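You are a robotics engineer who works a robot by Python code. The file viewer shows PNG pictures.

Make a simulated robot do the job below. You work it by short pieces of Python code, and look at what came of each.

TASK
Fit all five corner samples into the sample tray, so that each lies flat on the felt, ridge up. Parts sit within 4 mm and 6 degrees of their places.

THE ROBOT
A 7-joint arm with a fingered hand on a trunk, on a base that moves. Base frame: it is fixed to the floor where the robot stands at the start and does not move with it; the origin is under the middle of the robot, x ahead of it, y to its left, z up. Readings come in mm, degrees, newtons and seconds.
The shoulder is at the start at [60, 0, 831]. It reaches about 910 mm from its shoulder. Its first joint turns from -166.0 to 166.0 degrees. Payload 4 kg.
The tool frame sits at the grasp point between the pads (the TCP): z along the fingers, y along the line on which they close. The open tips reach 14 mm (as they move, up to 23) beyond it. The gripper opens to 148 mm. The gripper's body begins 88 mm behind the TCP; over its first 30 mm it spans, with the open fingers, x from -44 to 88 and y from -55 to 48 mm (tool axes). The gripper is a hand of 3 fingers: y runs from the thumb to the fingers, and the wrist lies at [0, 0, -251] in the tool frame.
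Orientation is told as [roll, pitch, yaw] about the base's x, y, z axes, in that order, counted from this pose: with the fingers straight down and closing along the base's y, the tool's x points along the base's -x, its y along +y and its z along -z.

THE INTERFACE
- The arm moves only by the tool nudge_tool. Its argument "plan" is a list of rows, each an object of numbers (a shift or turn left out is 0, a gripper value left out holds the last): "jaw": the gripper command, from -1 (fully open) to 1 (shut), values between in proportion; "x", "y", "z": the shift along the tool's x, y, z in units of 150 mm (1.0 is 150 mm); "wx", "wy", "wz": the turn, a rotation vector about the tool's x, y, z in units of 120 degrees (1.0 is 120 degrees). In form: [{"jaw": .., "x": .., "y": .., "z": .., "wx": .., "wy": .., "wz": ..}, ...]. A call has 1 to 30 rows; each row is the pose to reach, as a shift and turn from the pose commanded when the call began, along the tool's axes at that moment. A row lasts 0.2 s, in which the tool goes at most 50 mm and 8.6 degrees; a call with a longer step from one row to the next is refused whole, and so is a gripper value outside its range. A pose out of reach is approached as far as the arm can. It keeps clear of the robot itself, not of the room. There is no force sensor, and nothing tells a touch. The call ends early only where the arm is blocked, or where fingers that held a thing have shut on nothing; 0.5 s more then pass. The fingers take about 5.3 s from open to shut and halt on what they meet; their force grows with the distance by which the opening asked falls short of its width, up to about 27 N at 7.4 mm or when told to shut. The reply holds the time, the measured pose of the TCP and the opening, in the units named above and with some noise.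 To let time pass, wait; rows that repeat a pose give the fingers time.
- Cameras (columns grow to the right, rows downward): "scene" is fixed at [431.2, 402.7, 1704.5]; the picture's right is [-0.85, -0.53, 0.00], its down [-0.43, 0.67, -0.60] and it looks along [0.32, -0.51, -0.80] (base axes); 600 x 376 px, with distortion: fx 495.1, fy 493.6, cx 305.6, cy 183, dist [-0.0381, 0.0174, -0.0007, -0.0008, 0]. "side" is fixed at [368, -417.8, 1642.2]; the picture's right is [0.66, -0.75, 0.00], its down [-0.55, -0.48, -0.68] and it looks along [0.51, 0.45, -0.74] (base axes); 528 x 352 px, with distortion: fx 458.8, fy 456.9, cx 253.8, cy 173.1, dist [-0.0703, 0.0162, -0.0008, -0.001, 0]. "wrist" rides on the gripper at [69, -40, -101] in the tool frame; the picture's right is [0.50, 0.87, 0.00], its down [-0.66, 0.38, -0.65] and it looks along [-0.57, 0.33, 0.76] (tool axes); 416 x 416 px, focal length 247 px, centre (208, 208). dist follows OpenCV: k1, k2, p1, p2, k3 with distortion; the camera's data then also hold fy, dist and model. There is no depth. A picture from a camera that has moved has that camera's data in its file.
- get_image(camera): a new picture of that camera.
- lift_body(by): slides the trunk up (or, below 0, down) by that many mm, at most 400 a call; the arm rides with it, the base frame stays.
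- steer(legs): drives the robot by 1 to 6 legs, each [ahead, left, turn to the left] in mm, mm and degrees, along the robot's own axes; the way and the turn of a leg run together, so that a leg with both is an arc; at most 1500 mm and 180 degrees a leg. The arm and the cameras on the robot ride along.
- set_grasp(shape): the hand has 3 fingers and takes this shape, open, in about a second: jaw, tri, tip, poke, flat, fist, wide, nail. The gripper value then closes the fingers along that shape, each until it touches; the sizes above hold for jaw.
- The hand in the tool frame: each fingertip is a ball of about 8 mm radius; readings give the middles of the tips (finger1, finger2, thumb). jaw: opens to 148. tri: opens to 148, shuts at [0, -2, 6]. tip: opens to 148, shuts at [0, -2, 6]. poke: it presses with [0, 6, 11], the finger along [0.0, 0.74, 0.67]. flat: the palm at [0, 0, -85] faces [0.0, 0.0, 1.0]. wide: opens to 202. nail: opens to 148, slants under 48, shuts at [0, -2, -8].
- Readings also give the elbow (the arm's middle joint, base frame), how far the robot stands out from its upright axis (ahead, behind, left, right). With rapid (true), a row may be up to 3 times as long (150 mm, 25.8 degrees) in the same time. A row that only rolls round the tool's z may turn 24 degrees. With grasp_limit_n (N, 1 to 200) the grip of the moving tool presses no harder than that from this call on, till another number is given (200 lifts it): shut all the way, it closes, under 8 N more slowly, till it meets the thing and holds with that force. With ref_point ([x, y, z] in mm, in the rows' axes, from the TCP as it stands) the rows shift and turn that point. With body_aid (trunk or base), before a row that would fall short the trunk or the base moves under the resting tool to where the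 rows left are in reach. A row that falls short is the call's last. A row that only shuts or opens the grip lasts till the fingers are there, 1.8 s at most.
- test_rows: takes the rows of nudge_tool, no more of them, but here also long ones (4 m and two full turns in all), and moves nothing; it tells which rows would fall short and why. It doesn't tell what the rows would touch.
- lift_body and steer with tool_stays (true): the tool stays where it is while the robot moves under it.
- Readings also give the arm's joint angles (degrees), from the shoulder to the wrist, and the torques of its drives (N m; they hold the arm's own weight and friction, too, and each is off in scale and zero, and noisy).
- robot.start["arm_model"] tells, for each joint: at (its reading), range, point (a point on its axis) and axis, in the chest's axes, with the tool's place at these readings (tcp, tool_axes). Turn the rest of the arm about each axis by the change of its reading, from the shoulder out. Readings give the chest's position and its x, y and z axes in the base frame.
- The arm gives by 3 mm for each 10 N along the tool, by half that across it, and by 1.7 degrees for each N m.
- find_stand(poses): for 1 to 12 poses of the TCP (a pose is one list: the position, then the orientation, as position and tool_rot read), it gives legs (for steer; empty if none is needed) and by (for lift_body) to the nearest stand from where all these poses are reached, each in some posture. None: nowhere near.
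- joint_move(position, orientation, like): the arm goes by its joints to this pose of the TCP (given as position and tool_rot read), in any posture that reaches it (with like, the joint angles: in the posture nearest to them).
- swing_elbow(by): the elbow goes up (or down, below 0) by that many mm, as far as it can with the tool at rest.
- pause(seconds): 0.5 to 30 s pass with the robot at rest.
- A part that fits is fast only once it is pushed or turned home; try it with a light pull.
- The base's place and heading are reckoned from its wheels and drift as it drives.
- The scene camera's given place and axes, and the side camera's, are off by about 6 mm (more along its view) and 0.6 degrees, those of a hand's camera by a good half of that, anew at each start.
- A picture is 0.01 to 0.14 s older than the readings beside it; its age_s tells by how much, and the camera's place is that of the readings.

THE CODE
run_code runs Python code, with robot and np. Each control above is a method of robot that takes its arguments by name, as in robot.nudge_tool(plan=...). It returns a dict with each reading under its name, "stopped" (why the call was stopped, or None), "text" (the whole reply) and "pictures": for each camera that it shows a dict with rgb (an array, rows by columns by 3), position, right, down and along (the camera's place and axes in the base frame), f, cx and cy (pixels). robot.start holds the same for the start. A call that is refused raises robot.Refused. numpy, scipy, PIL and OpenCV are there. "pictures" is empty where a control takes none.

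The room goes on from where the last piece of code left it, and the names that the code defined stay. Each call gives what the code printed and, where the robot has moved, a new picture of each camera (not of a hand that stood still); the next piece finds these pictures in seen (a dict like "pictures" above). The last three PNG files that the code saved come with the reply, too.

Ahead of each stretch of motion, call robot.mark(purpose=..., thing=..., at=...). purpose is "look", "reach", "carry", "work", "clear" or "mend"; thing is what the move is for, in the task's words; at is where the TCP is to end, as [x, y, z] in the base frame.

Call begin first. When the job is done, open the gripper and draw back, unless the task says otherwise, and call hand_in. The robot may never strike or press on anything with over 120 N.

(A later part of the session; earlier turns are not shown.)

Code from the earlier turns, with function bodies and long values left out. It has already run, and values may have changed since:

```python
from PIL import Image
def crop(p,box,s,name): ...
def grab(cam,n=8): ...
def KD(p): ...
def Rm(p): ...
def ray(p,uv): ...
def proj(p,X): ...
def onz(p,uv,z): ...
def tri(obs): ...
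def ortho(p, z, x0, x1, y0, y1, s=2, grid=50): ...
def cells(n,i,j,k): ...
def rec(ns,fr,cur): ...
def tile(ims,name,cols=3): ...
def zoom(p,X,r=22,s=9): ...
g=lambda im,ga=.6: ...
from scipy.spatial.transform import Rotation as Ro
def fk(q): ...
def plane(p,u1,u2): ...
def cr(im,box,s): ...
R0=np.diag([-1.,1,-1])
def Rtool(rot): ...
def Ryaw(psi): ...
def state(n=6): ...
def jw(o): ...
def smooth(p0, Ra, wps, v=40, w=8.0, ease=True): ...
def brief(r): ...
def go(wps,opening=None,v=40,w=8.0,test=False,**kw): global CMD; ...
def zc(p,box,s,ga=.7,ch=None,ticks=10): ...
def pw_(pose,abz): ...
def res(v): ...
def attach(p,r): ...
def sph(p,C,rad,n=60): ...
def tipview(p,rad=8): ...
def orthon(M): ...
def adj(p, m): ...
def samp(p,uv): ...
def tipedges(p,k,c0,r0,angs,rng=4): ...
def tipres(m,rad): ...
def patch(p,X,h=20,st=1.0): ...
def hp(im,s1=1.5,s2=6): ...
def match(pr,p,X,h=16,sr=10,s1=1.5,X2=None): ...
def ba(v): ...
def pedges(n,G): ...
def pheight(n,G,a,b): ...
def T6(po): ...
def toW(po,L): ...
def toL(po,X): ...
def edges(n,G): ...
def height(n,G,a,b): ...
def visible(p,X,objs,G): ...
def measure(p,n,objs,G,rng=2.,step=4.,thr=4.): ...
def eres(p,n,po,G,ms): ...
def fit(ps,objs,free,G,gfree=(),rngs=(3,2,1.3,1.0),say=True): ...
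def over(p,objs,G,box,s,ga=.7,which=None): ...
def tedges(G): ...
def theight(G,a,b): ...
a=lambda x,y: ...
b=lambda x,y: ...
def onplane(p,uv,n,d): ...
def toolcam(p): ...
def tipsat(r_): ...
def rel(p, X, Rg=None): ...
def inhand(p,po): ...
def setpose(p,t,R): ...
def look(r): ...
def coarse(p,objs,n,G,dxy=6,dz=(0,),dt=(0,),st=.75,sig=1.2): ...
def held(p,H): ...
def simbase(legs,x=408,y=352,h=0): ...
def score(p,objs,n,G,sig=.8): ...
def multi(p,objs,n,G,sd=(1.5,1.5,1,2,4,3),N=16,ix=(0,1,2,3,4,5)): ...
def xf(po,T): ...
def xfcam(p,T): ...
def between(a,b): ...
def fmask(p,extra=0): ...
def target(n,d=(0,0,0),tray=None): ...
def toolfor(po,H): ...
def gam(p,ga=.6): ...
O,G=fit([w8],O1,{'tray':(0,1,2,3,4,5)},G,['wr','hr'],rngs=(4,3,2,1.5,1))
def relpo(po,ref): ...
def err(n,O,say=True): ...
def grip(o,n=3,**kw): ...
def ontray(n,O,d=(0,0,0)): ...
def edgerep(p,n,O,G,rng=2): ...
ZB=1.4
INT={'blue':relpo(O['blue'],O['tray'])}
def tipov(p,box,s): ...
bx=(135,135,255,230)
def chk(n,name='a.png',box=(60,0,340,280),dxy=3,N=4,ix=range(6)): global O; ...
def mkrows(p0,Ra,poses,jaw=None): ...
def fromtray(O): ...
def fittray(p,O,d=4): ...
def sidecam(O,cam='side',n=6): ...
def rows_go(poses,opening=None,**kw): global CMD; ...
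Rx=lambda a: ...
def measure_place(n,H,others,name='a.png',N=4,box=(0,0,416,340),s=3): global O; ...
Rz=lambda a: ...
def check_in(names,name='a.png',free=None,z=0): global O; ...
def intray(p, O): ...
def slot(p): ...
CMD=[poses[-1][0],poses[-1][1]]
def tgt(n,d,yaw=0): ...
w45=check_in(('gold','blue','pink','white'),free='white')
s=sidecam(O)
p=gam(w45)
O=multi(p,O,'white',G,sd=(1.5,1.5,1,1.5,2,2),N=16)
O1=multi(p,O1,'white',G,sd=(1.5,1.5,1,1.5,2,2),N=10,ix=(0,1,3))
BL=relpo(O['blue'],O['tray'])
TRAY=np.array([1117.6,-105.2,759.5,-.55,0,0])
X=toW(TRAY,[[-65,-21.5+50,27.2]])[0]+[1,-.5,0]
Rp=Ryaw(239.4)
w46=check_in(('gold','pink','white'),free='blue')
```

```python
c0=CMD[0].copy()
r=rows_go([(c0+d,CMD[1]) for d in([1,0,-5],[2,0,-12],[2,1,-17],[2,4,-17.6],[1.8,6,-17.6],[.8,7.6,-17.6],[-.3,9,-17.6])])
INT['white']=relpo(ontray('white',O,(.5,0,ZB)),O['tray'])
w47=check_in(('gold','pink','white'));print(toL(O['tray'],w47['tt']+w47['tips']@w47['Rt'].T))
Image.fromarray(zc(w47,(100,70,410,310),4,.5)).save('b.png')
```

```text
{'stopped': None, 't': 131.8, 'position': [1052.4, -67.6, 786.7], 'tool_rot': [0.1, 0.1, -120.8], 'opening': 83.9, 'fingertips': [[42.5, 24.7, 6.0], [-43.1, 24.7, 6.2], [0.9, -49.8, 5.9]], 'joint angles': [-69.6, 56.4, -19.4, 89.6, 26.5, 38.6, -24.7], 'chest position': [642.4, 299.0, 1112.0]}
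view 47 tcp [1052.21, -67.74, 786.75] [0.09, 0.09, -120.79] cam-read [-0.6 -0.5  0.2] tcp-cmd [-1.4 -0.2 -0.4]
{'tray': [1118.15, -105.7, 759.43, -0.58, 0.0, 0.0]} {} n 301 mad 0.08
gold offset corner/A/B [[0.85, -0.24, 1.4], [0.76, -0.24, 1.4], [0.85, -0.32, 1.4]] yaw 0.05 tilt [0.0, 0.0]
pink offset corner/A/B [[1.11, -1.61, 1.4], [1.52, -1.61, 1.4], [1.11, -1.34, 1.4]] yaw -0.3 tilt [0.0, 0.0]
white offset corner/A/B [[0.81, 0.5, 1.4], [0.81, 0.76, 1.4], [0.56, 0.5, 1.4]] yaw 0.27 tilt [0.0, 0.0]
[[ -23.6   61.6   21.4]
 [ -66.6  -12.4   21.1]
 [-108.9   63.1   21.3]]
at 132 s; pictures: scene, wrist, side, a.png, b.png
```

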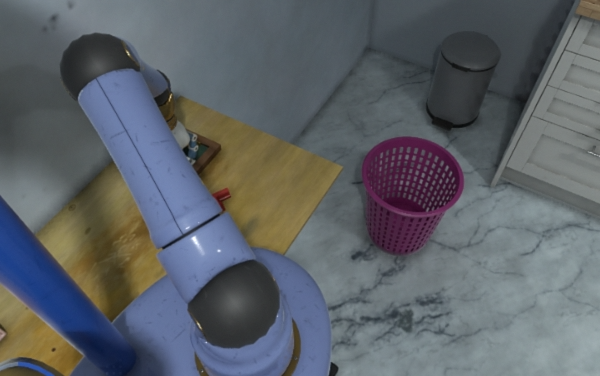

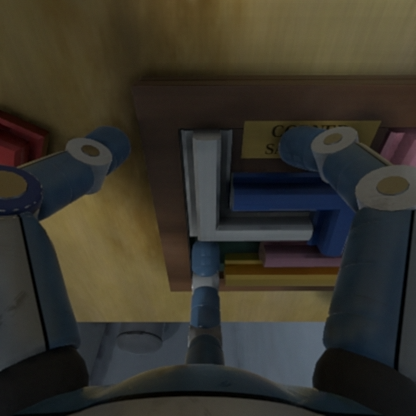

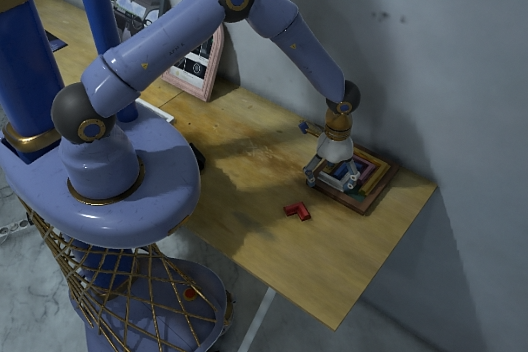

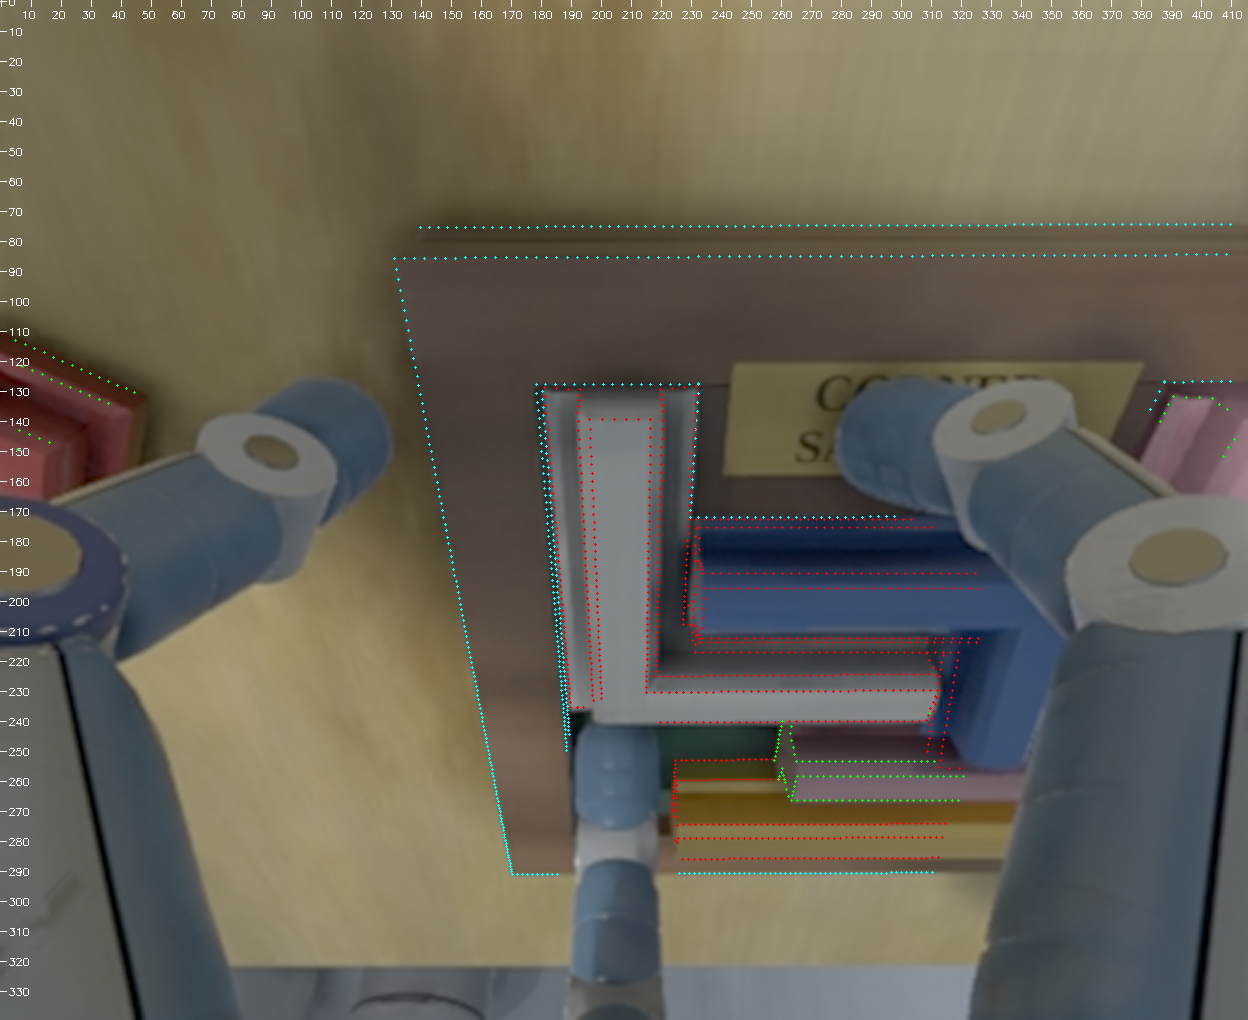

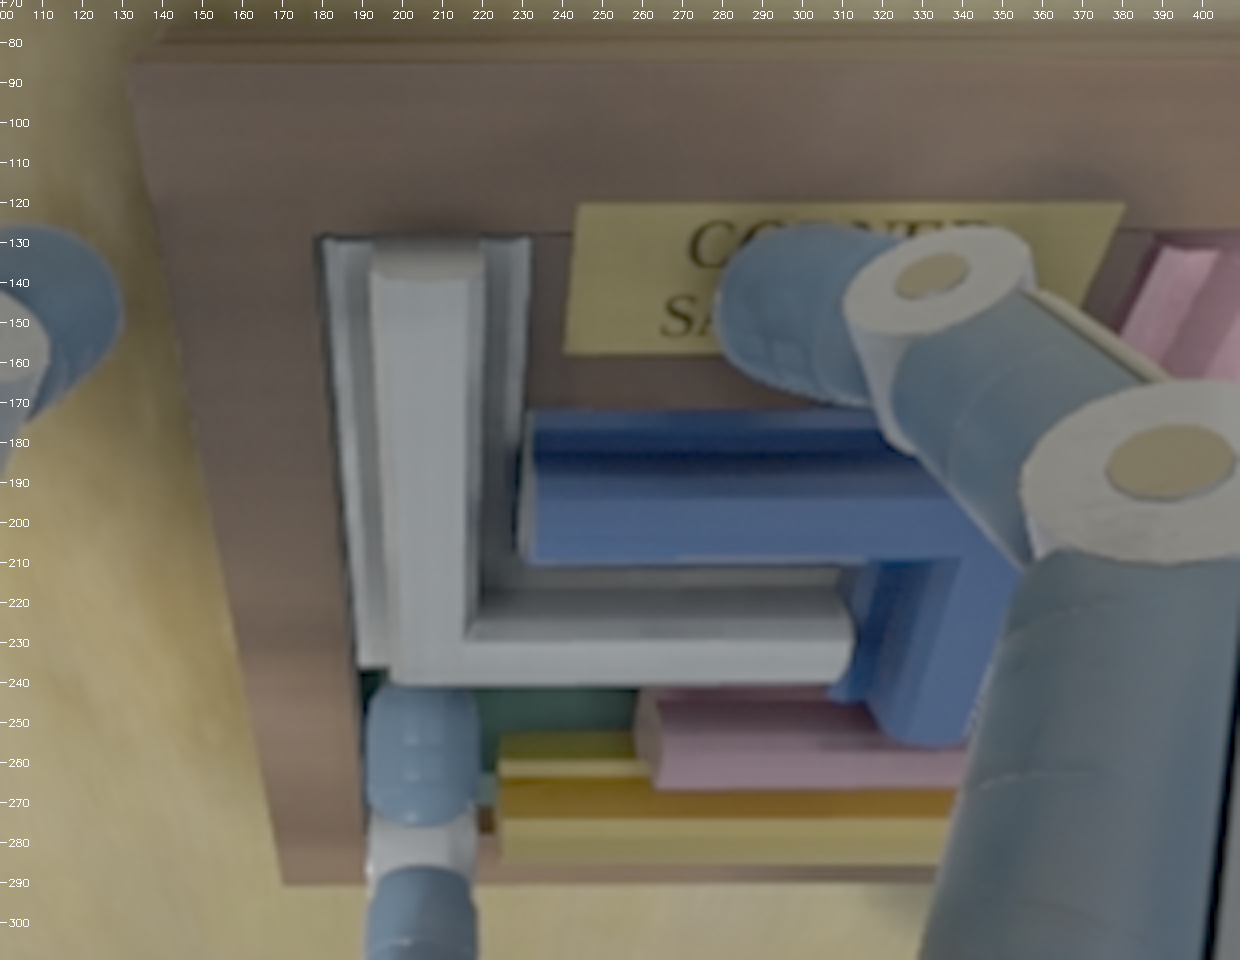

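```python
O['blue']=ontray('blue',O,(1.5,0,ZB+1));O=multi(w47,O,'blue',G,sd=(1,1,2,1,5,2),N=20);err('blue',O)
O1=dict(O);O1['blue']=ontray('blue',O,(1.5,0,ZB));O1=multi(w47,O1,'blue',G,N=5,ix=(0,1,3));err('blue',O1)
O2=multi(w47,O,'white',G,N=6);err('white',O2)
tile([over(w47,o,G,(215,155,375,275),5,.5,which=['blue']) for o in(O,O1)],'a.png',1)
s=sidecam(O);tile([over(s,O1,G,(305,140,385,210),7,which=['blue']),zc(s,(305,140,385,210),7)],'c.png',2)
```

```text
blue 0.973 [1132.57, -78.51, 764.6, 178.47, 10.14, -1.22]
blue 0.973 [1132.56, -78.47, 764.64, 178.45, 10.13, -1.24]
blue 0.955 [1131.68, -77.21, 766.13, 179.88, 10.03, 0.47]
blue offset corner/A/B [[1.02, 1.07, 5.17], [1.04, 1.95, 6.29], [0.68, 1.48, 9.79]] yaw -0.96 tilt [10.14, -1.22]
blue 0.741 [1133.23, -79.4, 760.83, 179.58, 0.0, 0.0]
blue 0.741 [1133.24, -79.41, 760.83, 179.57, 0.0, 0.0]
blue 0.741 [1133.24, -79.41, 760.83, 179.57, 0.0, 0.0]
blue offset corner/A/B [[1.68, 0.18, 1.4], [1.68, 0.04, 1.4], [1.75, 0.18, 1.4]] yaw 0.16 tilt [0.0, 0.0]
white 1.14 [1053.28, -103.3, 762.36, -0.27, -0.57, 0.23]
white 1.14 [1053.28, -103.3, 762.36, -0.27, -0.57, 0.23]
white 0.998 [1052.3, -100.79, 764.9, -2.29, -1.55, 1.97]
white offset corner/A/B [[0.77, 1.74, 2.93], [0.77, 2.02, 2.71], [0.49, 1.74, 2.41]] yaw 0.3 tilt [-0.57, 0.23]
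at 132 s; pictures: a.png, c.png
```

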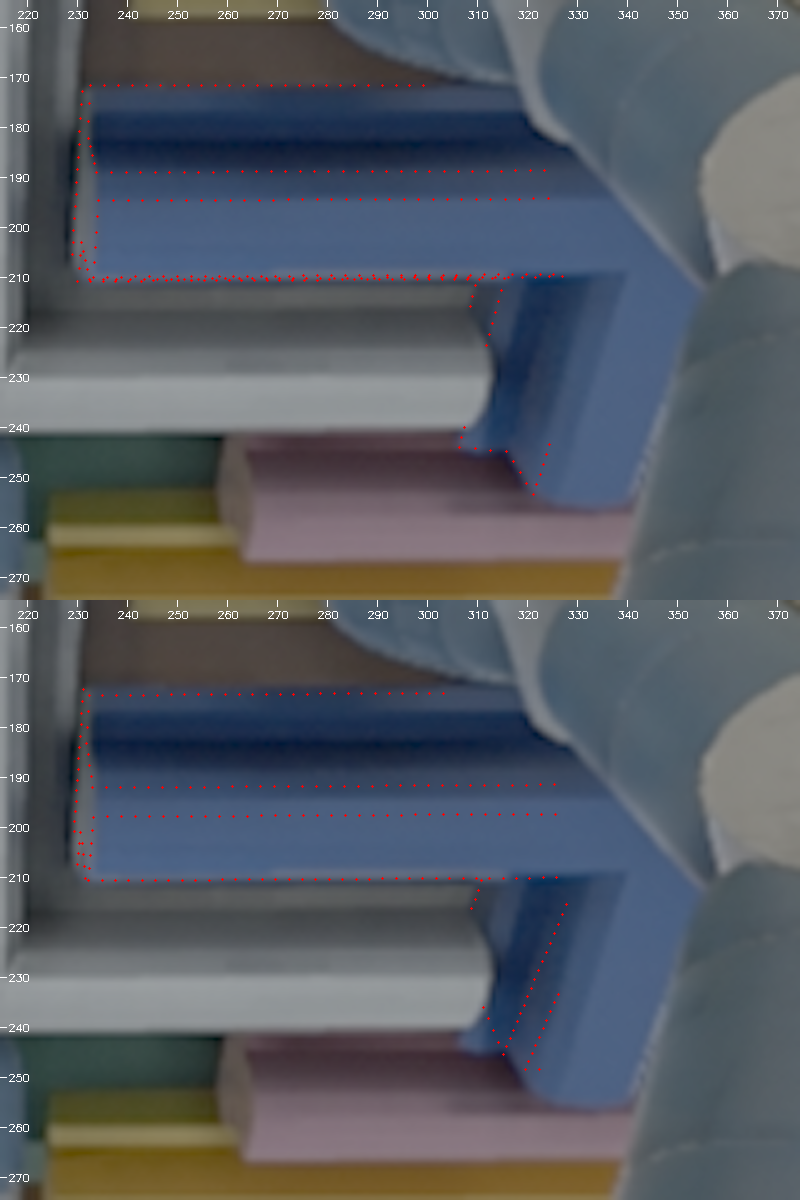

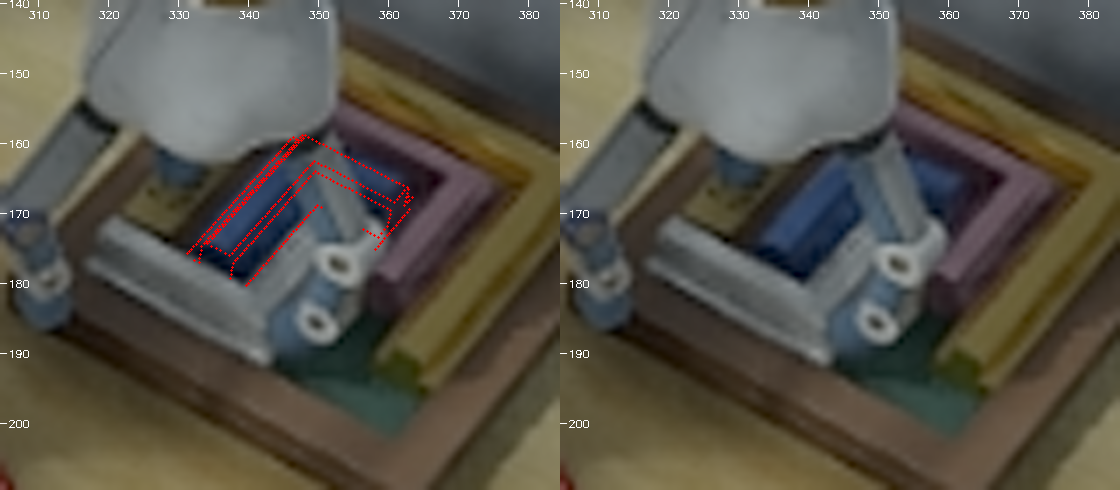

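```python
INT['blue']=relpo(O['blue'],O['tray']);c0=CMD[0].copy()
r=rows_go([(c0+d,CMD[1]) for d in([0,-2,0],[0,-5,2],[1,-6,10],[5,-7,20])])
w48=check_in(('gold','pink','white'),free='blue');print(toL(O['tray'],w48['tt']+w48['tips']@w48['Rt'].T))
Image.fromarray(zc(w48,(100,50,410,290),4,.5)).save('b.png')
```

```text
{'stopped': None, 't': 133.2, 'position': [1055.9, -74.4, 807.5], 'tool_rot': [0.1, 0.1, -120.8], 'opening': 83.9, 'fingertips': [[42.5, 24.7, 6.0], [-43.1, 24.7, 6.2], [0.9, -49.8, 5.9]], 'joint angles': [-69.5, 54.9, -20.2, 88.2, 25.4, 41.4, -24.0], 'chest position': [642.4, 298.9, 1112.0]}
view 48 tcp [1056.12, -74.89, 807.06] [0.08, 0.09, -120.84] cam-read [ 0.7 -1.6 -1.5] tcp-cmd [-2.5 -0.3 -0. ]
{'tray': [1117.53, -105.83, 759.62, -0.62, 0.0, 0.0]} {} n 345 mad 0.1
blue 0.974 [1132.5, -79.01, 762.07, 180.14, 0.59, 1.04]
blue 0.974 [1132.52, -79.04, 762.03, 180.11, 0.61, 0.98]
blue 0.974 [1132.52, -79.04, 762.03, 180.11, 0.61, 0.98]
tcp in piece [75.55, -3.84, 46.4] tips in piece [[32.6, -27.6, 40.0], [76.7, 45.8, 39.7], [117.9, -30.3, 41.5]] rot [-1.11, 0.07, 59.02]
gold offset corner/A/B [[0.99, -0.73, 1.4], [1.38, -0.73, 1.4], [0.99, -0.34, 1.4]] yaw -0.21 tilt [0.0, 0.0]
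pink offset corner/A/B [[1.38, -1.23, 1.4], [1.49, -1.23, 1.4], [1.38, -1.16, 1.4]] yaw -0.08 tilt [0.0, 0.0]
white offset corner/A/B [[1.0, 0.58, 1.4], [1.0, 0.75, 1.4], [0.83, 0.58, 1.4]] yaw 0.18 tilt [0.0, 0.0]
[[ -19.    54.6   41.5]
 [ -62.1  -19.4   41.2]
 [-104.3   56.1   41.5]]
at 133 s; pictures: scene, wrist, side, a.png, b.png
```

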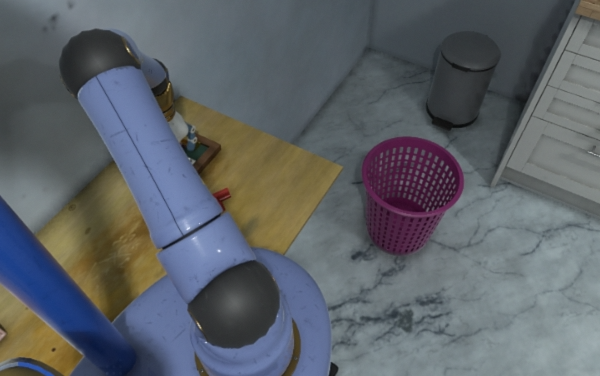

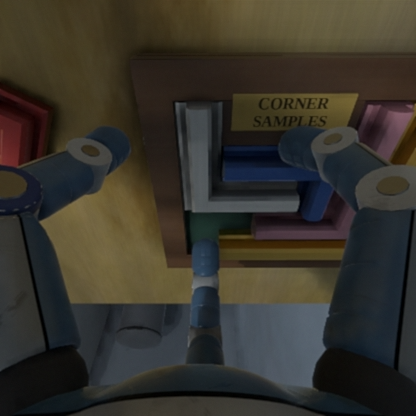

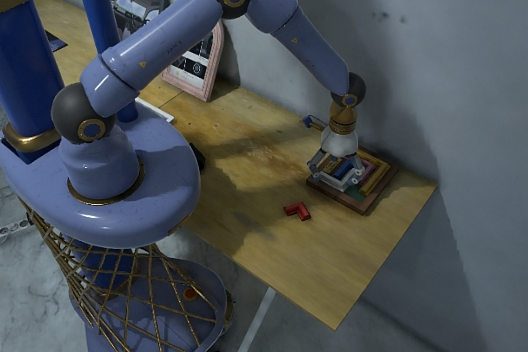

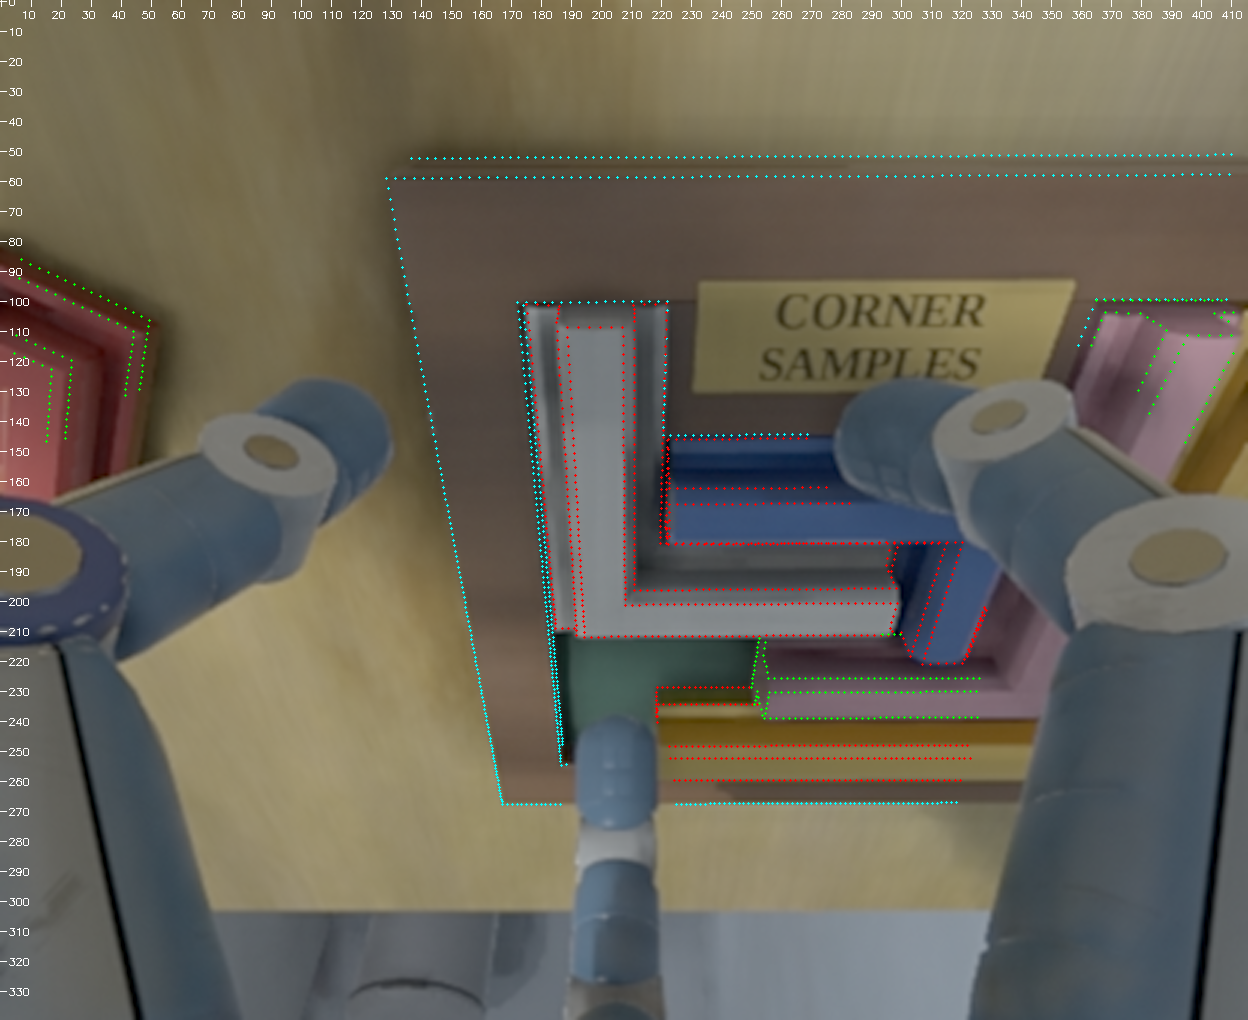

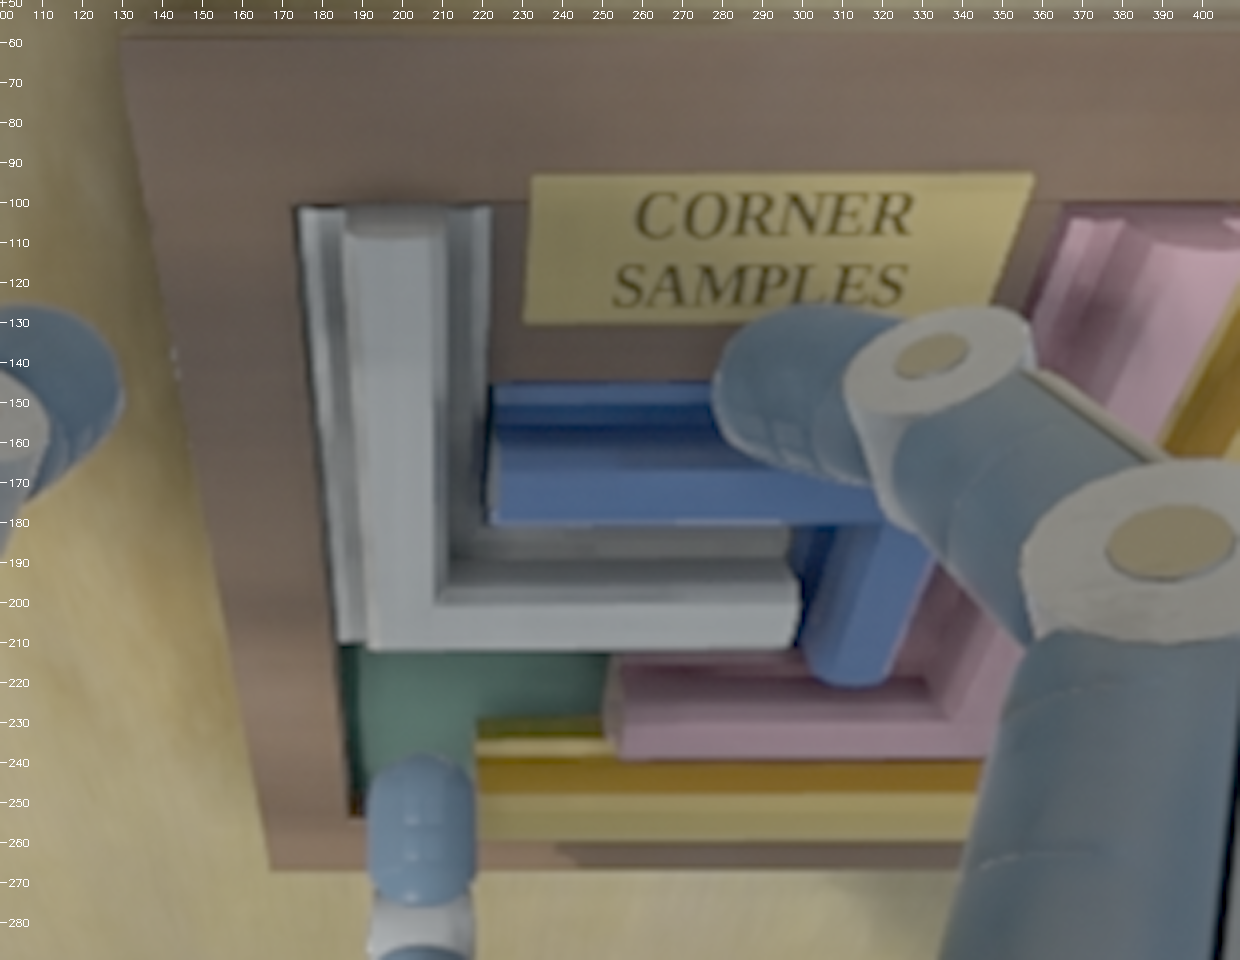

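```python
for n in('gold','pink','white'):INT[n]=relpo(O[n],O['tray'])
INT['blue']=relpo(ontray('blue',O,(1.7,.3,ZB)),O['tray'])
s=sidecam(O);O,_=fit([s],O,{'red':(0,1,3)},G,rngs=(1.5,1))
psi=O['red'][3]-180;gp=toW(O['red'],[[17,-4.9,22]])[0];Rg=Ryaw(psi)@Rx(2);print(gp,psi)
robot.mark(purpose='reach',thing='red corner sample',at=gp.round(1).tolist())
r=go([(CMD[0]+[-25,5,8],Rz(15)@CMD[1]),(gp+[6,-1,34],Rg),(gp+[0,0,20],Rg)],opening=25,v=14,w=8.3)
w49=p=look(r)
O=coarse(p,O,'red',G,6,(-1.5,0,1.5),(-2,0,2),1);O,_=fit([p],O,{'red':(0,1,2,3)},G);inhand(p,O['red'])
Image.fromarray(over(p,O,G,(100,80,300,260),5,which=['red'])).save('a.png')
```

```text
{'red': [944.27, -52.46, 748.7, 149.26, 0.0, 0.0]} {} n 175 mad 0.11
[932.2 -39.6 770.7] -30.740142375311848
{'stopped': None, 't': 136.4, 'position': [930.0, -38.8, 790.5], 'tool_rot': [-1.8, 0.2, -30.6], 'opening': 24.5, 'fingertips': [[17.0, 9.5, 6.0], [-18.0, 10.0, 5.7], [0.0, -19.3, 5.7]], 'joint angles': [-50.3, 43.1, 0.0, 116.7, -5.4, 20.1, -96.9], 'chest position': [642.2, 299.0, 1111.1]}
view 49 tcp [930.13, -39.26, 790.58] [-1.85, 0.21, -30.64] cam-read [ 0.4 -1.5  0.3] tcp-cmd [-2.   0.3 -0.1]
{'red': [945.83, -51.08, 747.97, 149.54, 0.0, 0.0]} {} n 110 mad 0.1
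tcp in piece [19.52, -2.23, 42.6] tips in piece [[36.5, -11.6, 36.4], [1.5, -12.0, 36.5], [19.6, 17.2, 37.5]] rot [-1.85, 0.21, 179.82]
at 136 s; pictures: scene, wrist, side, a.png
```

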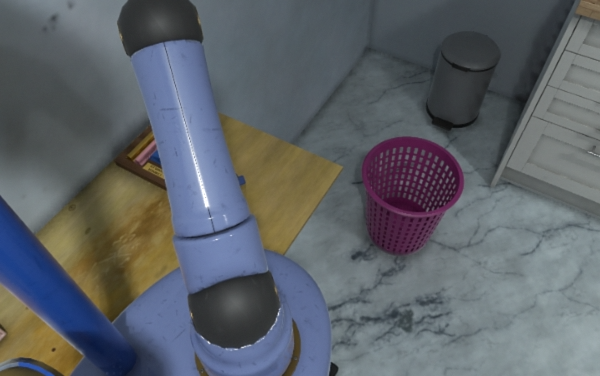

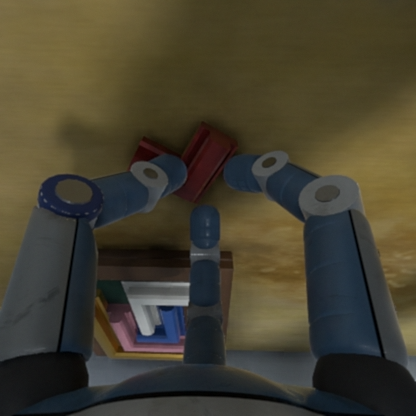

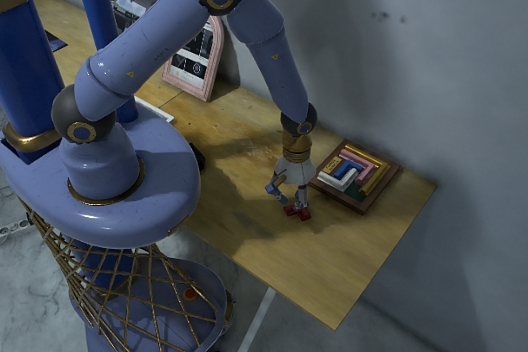

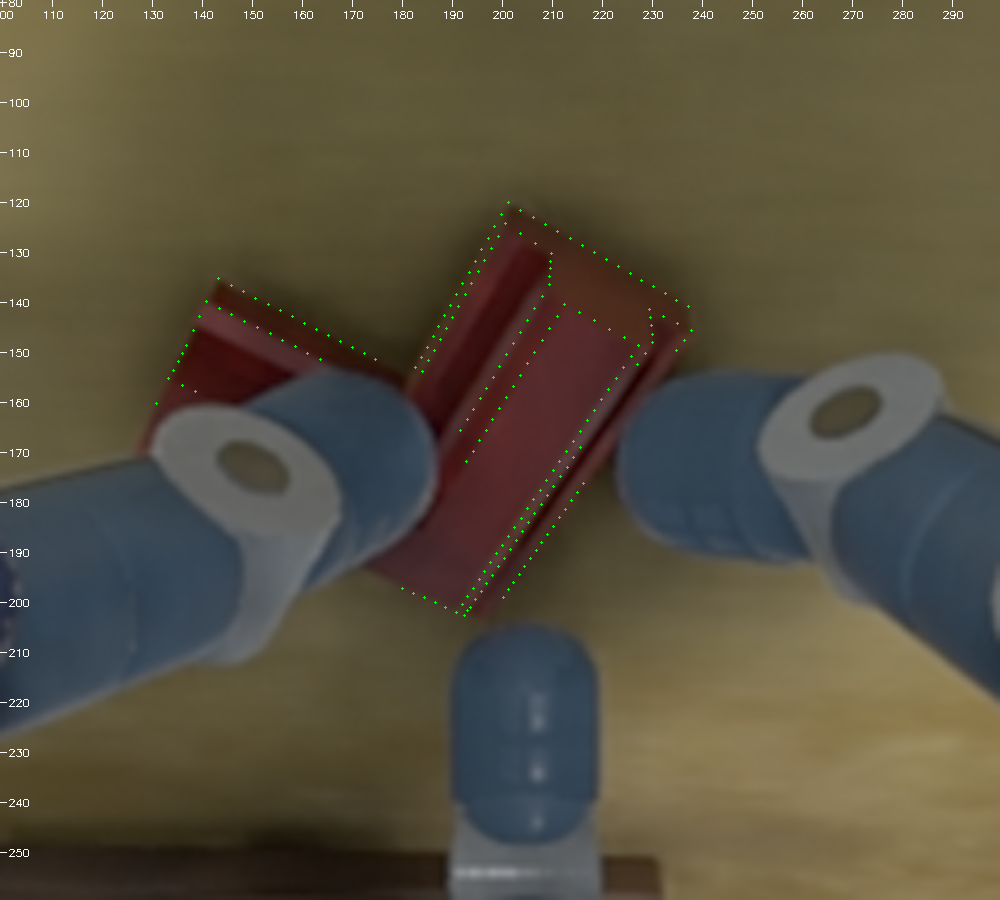

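```python
gp=toW(O['red'],[[17.3,-4.3,22.3]])[0];e=rel(w49,gp)
r=go([(e[0]+[0,0,14],e[1]),e],v=7)
r=grip(0,4,grasp_limit_n=5)
w50,HR=chk('red',dxy=5,ix=range(4),box=(60,40,340,320))
```

```text
{'stopped': None, 't': 137.8, 'position': [934.4, -38.7, 774.0], 'tool_rot': [-1.8, 0.0, -30.5], 'opening': 25.4, 'fingertips': [[16.8, 8.4, 6.0], [-17.7, 9.4, 5.1], [0.0, -19.3, 5.7]], 'joint angles': [-50.7, 46.0, 0.0, 115.5, -5.6, 18.2, -96.2], 'chest position': [641.5, 300.7, 1111.4]}
{'stopped': None, 't': 140.3, 'position': [932.5, -37.8, 773.4], 'tool_rot': [-1.9, 0.3, -30.7], 'opening': 16.8, 'fingertips': [[5.9, 5.9, 4.9], [-10.6, 7.5, 4.5], [0.4, -19.4, 5.9]], 'joint angles': [-50.8, 46.1, -0.1, 115.6, -5.7, 18.4, -96.1], 'chest position': [641.4, 300.8, 1111.3]}
view 50 tcp [932.89, -37.76, 772.93] [-1.9, 0.28, -30.67] cam-read [ 1.3  0.1 -1.6] tcp-cmd [-2.2  1.1  2.5]
red 0.774 [946.35, -52.53, 749.01, 150.76, 0.0, 0.0]
red 0.774 [946.35, -52.53, 749.01, 150.76, 0.0, 0.0]
red 0.774 [946.35, -52.53, 749.01, 150.76, 0.0, 0.0]
tcp in piece [18.95, -6.31, 23.92] tips in piece [[24.7, -12.2, 18.9], [8.2, -13.4, 19.1], [19.9, 13.3, 18.7]] rot [-1.9, 0.28, 178.57]
at 140 s; pictures: scene, wrist, side, a.png
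```

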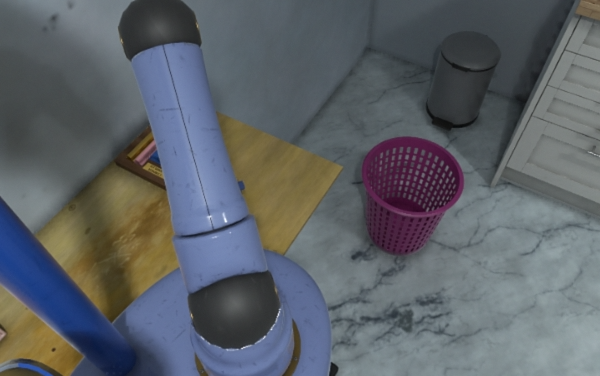

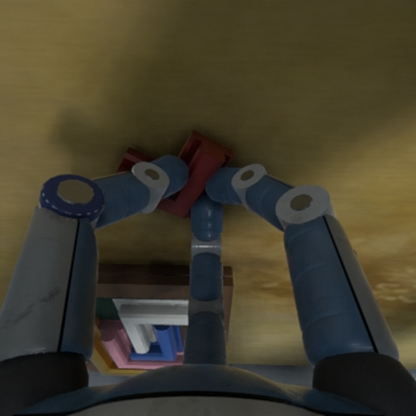

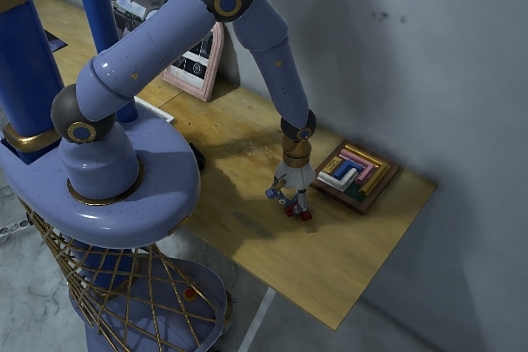

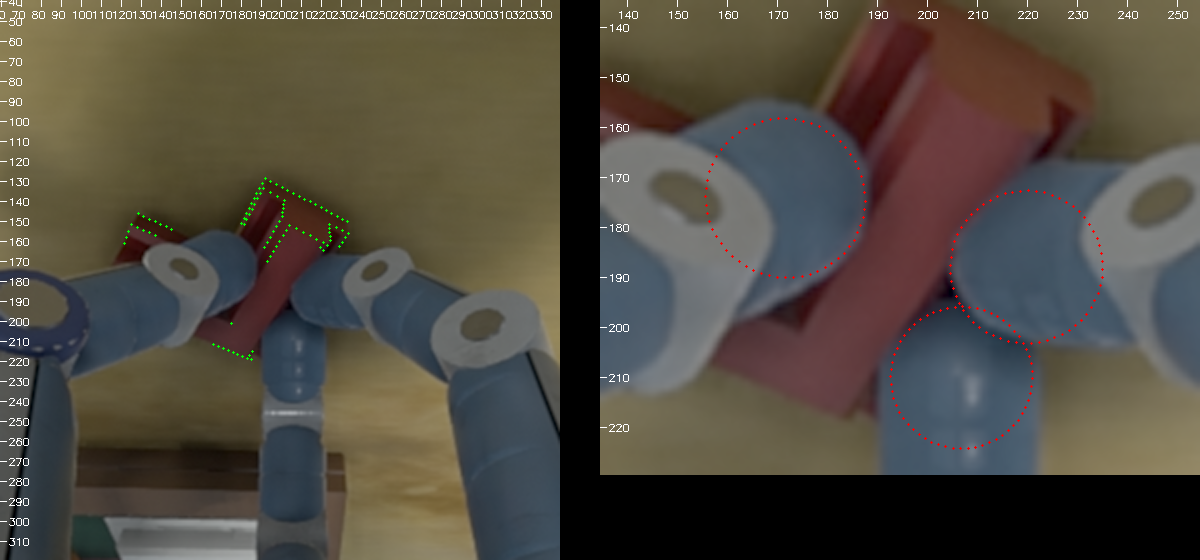

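```python
fmask.__defaults__=(-1.0,)
O['tray']=TRAY+[0,1.5,0,0,0,0]
robot.mark(purpose='carry',thing='red corner sample',at=toolfor(target('red',(0,0,ZB+6)),HR)[0].round(1).tolist())
r=rows_go([(CMD[0]+[0,0,z],Rz(a_)@CMD[1]) for z,a_ in((1,0),(2,0),(3.5,0),(6,0),(10,-2),(14,-8),(17,-15),(19,-20))])
w51=p=look(r)
O['red']=held(p,HR);O=multi(p,O,'red',G,sd=(1,1,1,1,5,3),N=10);HR=inhand(p,O['red'])
tile([over(p,O,G,(100,110,260,240),4,which=['red']),tipov(p,bx,5)],'b.png',2)
if not r['stopped'] and np.abs(O['red'][4:]).max()<6 and toL(O['red'],p['tt'])[2]<26:
    X,Rg=toolfor(target('red',(.5,.3,ZB+15)),HR);print(X,Ro.from_matrix(Rg@R0).as_euler('xyz',degrees=True))
    path=[(CMD[0]+[25,-25,25],Rz(-70)@CMD[1]),(X+[-35,35,24],Rz(70)@Rg),(X+[0,0,13],Rg),(X,Rg)]
    go(path,v=14,w=8.5,test=True)
```

```text
{'stopped': None, 't': 142.3, 'position': [934.7, -39.1, 789.7], 'tool_rot': [-1.7, 0.1, -50.7], 'opening': 16.6, 'fingertips': [[5.5, 6.4, 4.3], [-9.4, 5.6, 3.4], [0.0, -20.1, 5.9]], 'joint angles': [-54.8, 43.8, -4.9, 115.6, 4.5, 21.2, -85.3], 'chest position': [641.9, 300.3, 1110.9]}
view 51 tcp [934.68, -39.23, 789.68] [-1.79, 0.09, -50.63] cam-read [-0.1 -0.4 -0.1] tcp-cmd [-0.4 -0.3  0.3]
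red 0.892 [942.03, -57.76, 763.77, 128.62, -3.05, -3.1]
red 0.892 [942.03, -57.76, 763.77, 128.62, -3.05, -3.11]
red 0.889 [942.04, -57.82, 763.79, 128.54, -3.02, -2.91]
tcp in piece [20.44, -7.14, 24.5] tips in piece [[25.8, -13.1, 19.4], [10.9, -12.6, 21.1], [19.9, 13.4, 20.3]] rot [-4.89, -2.97, -179.09]
[1044.9 -149.4  800.4] [-4.9 -3.  90.4]
29 every row is in reach
fingertips at the last pose, as now bent (base frame): [[1038.0, -154.0, 795.0], [1038.0, -139.0, 797.0], [1064.0, -149.0, 796.0]]
at 142 s; pictures: scene, wrist, side, b.png
```

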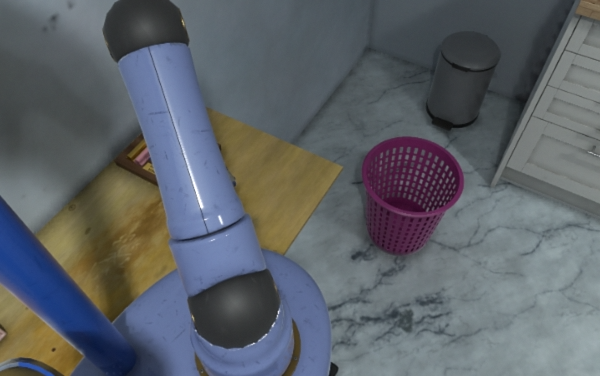

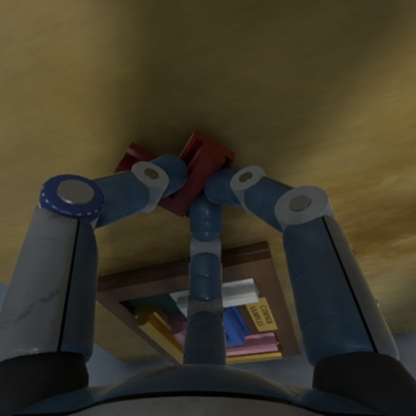

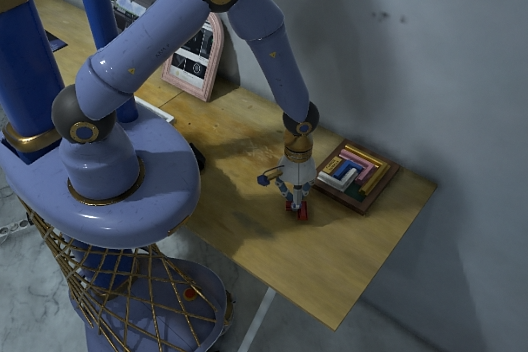

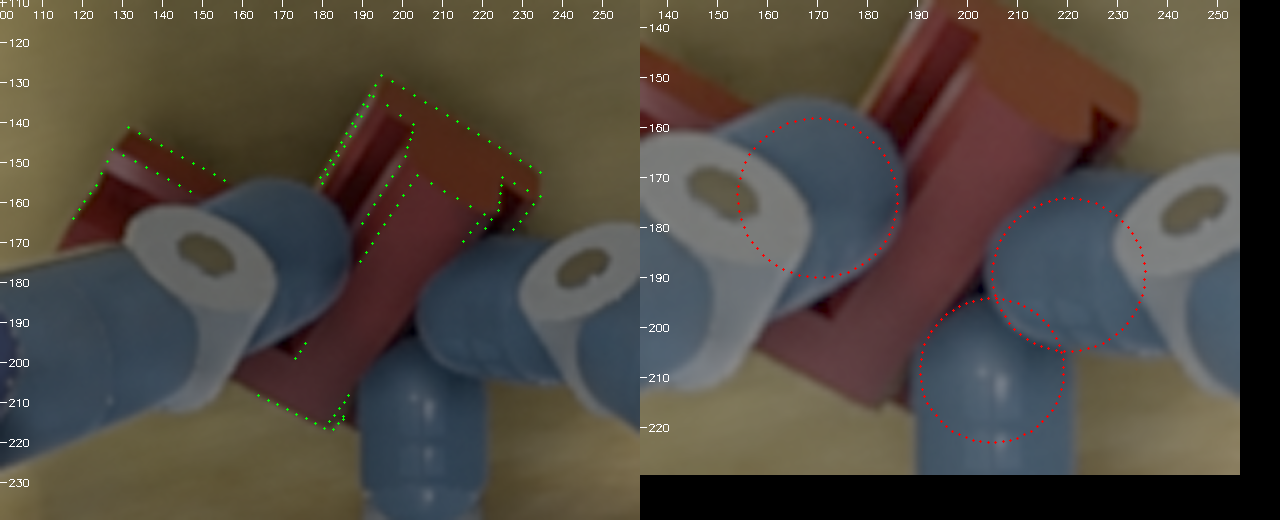

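```python
print(CMD[0], len(path))
r=go(path,v=14,w=8.5); print(r['stopped'])
O=fromtray(O); w,HR=measure_place('red',HR,('gold','pink','white'))
```

```text
[935.1 -38.9 789.4] 4
{'stopped': None, 't': 148.5, 'position': [1043.5, -151.1, 799.0], 'tool_rot': [-4.8, -2.9, 90.4], 'opening': 15.7, 'fingertips': [[5.1, 5.5, 5.3], [-8.6, 6.2, 4.1], [0.2, -18.9, 5.9]], 'joint angles': [-73.1, 68.6, -46.1, 78.0, 60.0, 58.2, 98.7], 'chest position': [643.3, 299.2, 1111.4]}
None
view 52 tcp [1043.47, -150.41, 799.16] [-4.8, -2.86, 90.41] cam-read [-0.1  2.3  0.5] tcp-cmd [-1.4 -1.  -1.2]
red 1.14 [1050.51, -130.98, 775.2, -89.86, 0.21, -0.85]
red 1.14 [1050.51, -130.98, 775.2, -89.86, 0.21, -0.85]
red 1.14 [1050.51, -130.98, 775.2, -89.86, 0.21, -0.85]
tcp in piece [19.77, -7.01, 23.7] tips in piece [[24.5, -12.0, 17.7], [10.9, -12.9, 19.7], [19.6, 12.3, 19.3]] rot [-4.6, -3.71, -179.75]
{'tray': [1118.63, -103.1, 757.53, -0.46, 0.0, 0.0]} {} n 194 mad 0.06
gold offset corner/A/B [[1.17, -1.14, 1.4], [1.32, -1.14, 1.4], [1.17, -0.99, 1.4]] yaw -0.08 tilt [0.0, 0.0]
pink offset corner/A/B [[1.24, -1.86, 1.4], [1.24, -1.86, 1.4], [1.24, -1.86, 1.4]] yaw -0.0 tilt [0.0, 0.0]
white offset corner/A/B [[-0.27, -0.51, 1.4], [-0.27, -0.35, 1.4], [-0.43, -0.51, 1.4]] yaw 0.18 tilt [0.0, 0.0]
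red offset corner/A/B [[-2.24, -2.16, 17.66], [-1.97, -2.16, 18.05], [-2.25, -1.89, 17.76]] yaw 0.6 tilt [0.21, -0.85]
at 148 s; pictures: scene, wrist, side, a.png
```

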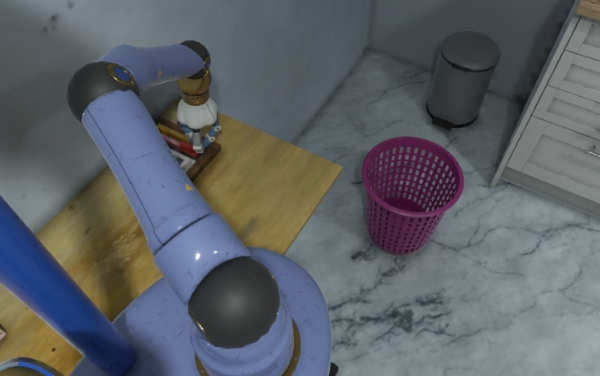

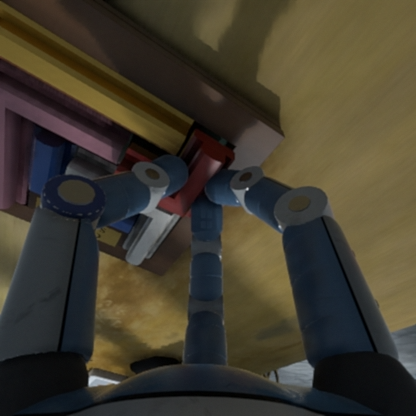

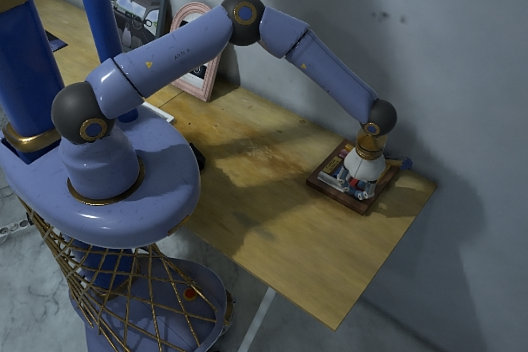

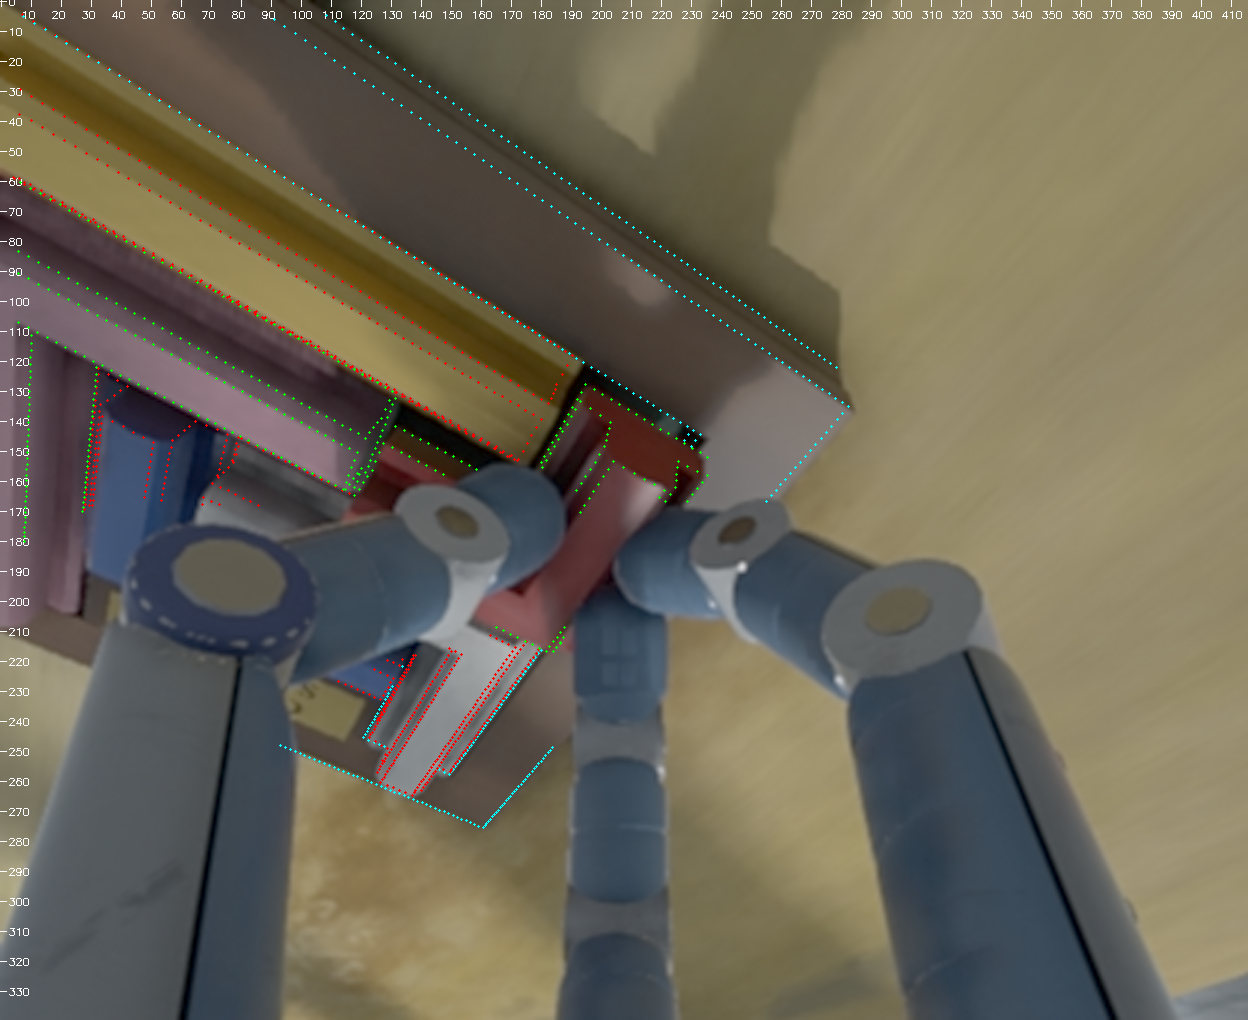

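```python
print(G)
X,R_=rel(w,*toolfor(target('red',(.6,-.1,14.0)),HR))
X2,R2=rel(w,*toolfor(target('red',(.6,-.1,11.0)),HR))
print(CMD[0],X,X2)
r=rows_go([(X,R_),(X2,R2)]); print(r['stopped'])
w,HR=measure_place('red',HR,('gold','pink','white'))
```

```text
{'c': 26.26, 'hw': 12.72, 'hf': 6.55, 'rw': 6.7, 'hs': 16.1, 'tw': 4.72, 'H': 18.85, 'ix': 79.25, 'iy': 66.1, 'hr': np.float64(7.7700550580370376), 'wr': np.float64(19.634938922723883), 'tb': 11, 'l0': -52.06, 'l1': 25.8, 'ly': 39.85, 'hl': 7.7}
[1044.9 -149.4  800.4] [1047.6 -147.6  796.5] [1047.6 -147.6  793.5]
{'stopped': None, 't': 149.3, 'position': [1046.9, -147.2, 794.6], 'tool_rot': [-4.8, -3.8, 89.7], 'opening': 16.4, 'fingertips': [[5.1, 5.5, 5.3], [-10.7, 5.3, 4.4], [0.2, -18.9, 5.9]], 'joint angles': [-72.7, 69.5, -45.6, 76.8, 60.2, 58.8, 99.9], 'chest position': [642.9, 299.7, 1111.5]}
None
view 53 tcp [1046.67, -146.88, 794.49] [-4.85, -3.74, 89.65] cam-read [-0.8  1.1 -0.4] tcp-cmd [-0.9  0.8  1. ]
red 1.047 [1051.57, -127.31, 771.01, -89.15, -3.05, -0.26]
red 1.047 [1051.57, -127.31, 771.01, -89.15, -3.05, -0.26]
red 1.047 [1051.57, -127.31, 771.01, -89.15, -3.05, -0.26]
tcp in piece [19.6, -6.44, 23.08] tips in piece [[24.2, -11.2, 16.7], [8.5, -10.9, 18.8], [19.9, 13.1, 19.8]] rot [-7.9, -4.06, 179.01]
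{'tray': [1118.86, -102.39, 758.82, -0.51, 0.0, 0.0]} {} n 206 mad 0.07
gold offset corner/A/B [[1.03, -0.96, 1.4], [0.94, -0.96, 1.4], [1.03, -1.05, 1.4]] yaw 0.04 tilt [0.0, 0.0]
pink offset corner/A/B [[0.25, -1.8, 1.4], [0.18, -1.8, 1.4], [0.25, -1.85, 1.4]] yaw 0.05 tilt [0.0, 0.0]
white offset corner/A/B [[-0.17, -0.34, 1.4], [-0.17, -0.04, 1.4], [-0.47, -0.34, 1.4]] yaw 0.33 tilt [0.0, 0.0]
red offset corner/A/B [[-1.41, 0.73, 12.19], [-0.78, 0.74, 12.31], [-1.45, 1.35, 10.8]] yaw 1.37 tilt [-3.05, -0.26]
at 149 s; pictures: scene, wrist, side, a.png
```

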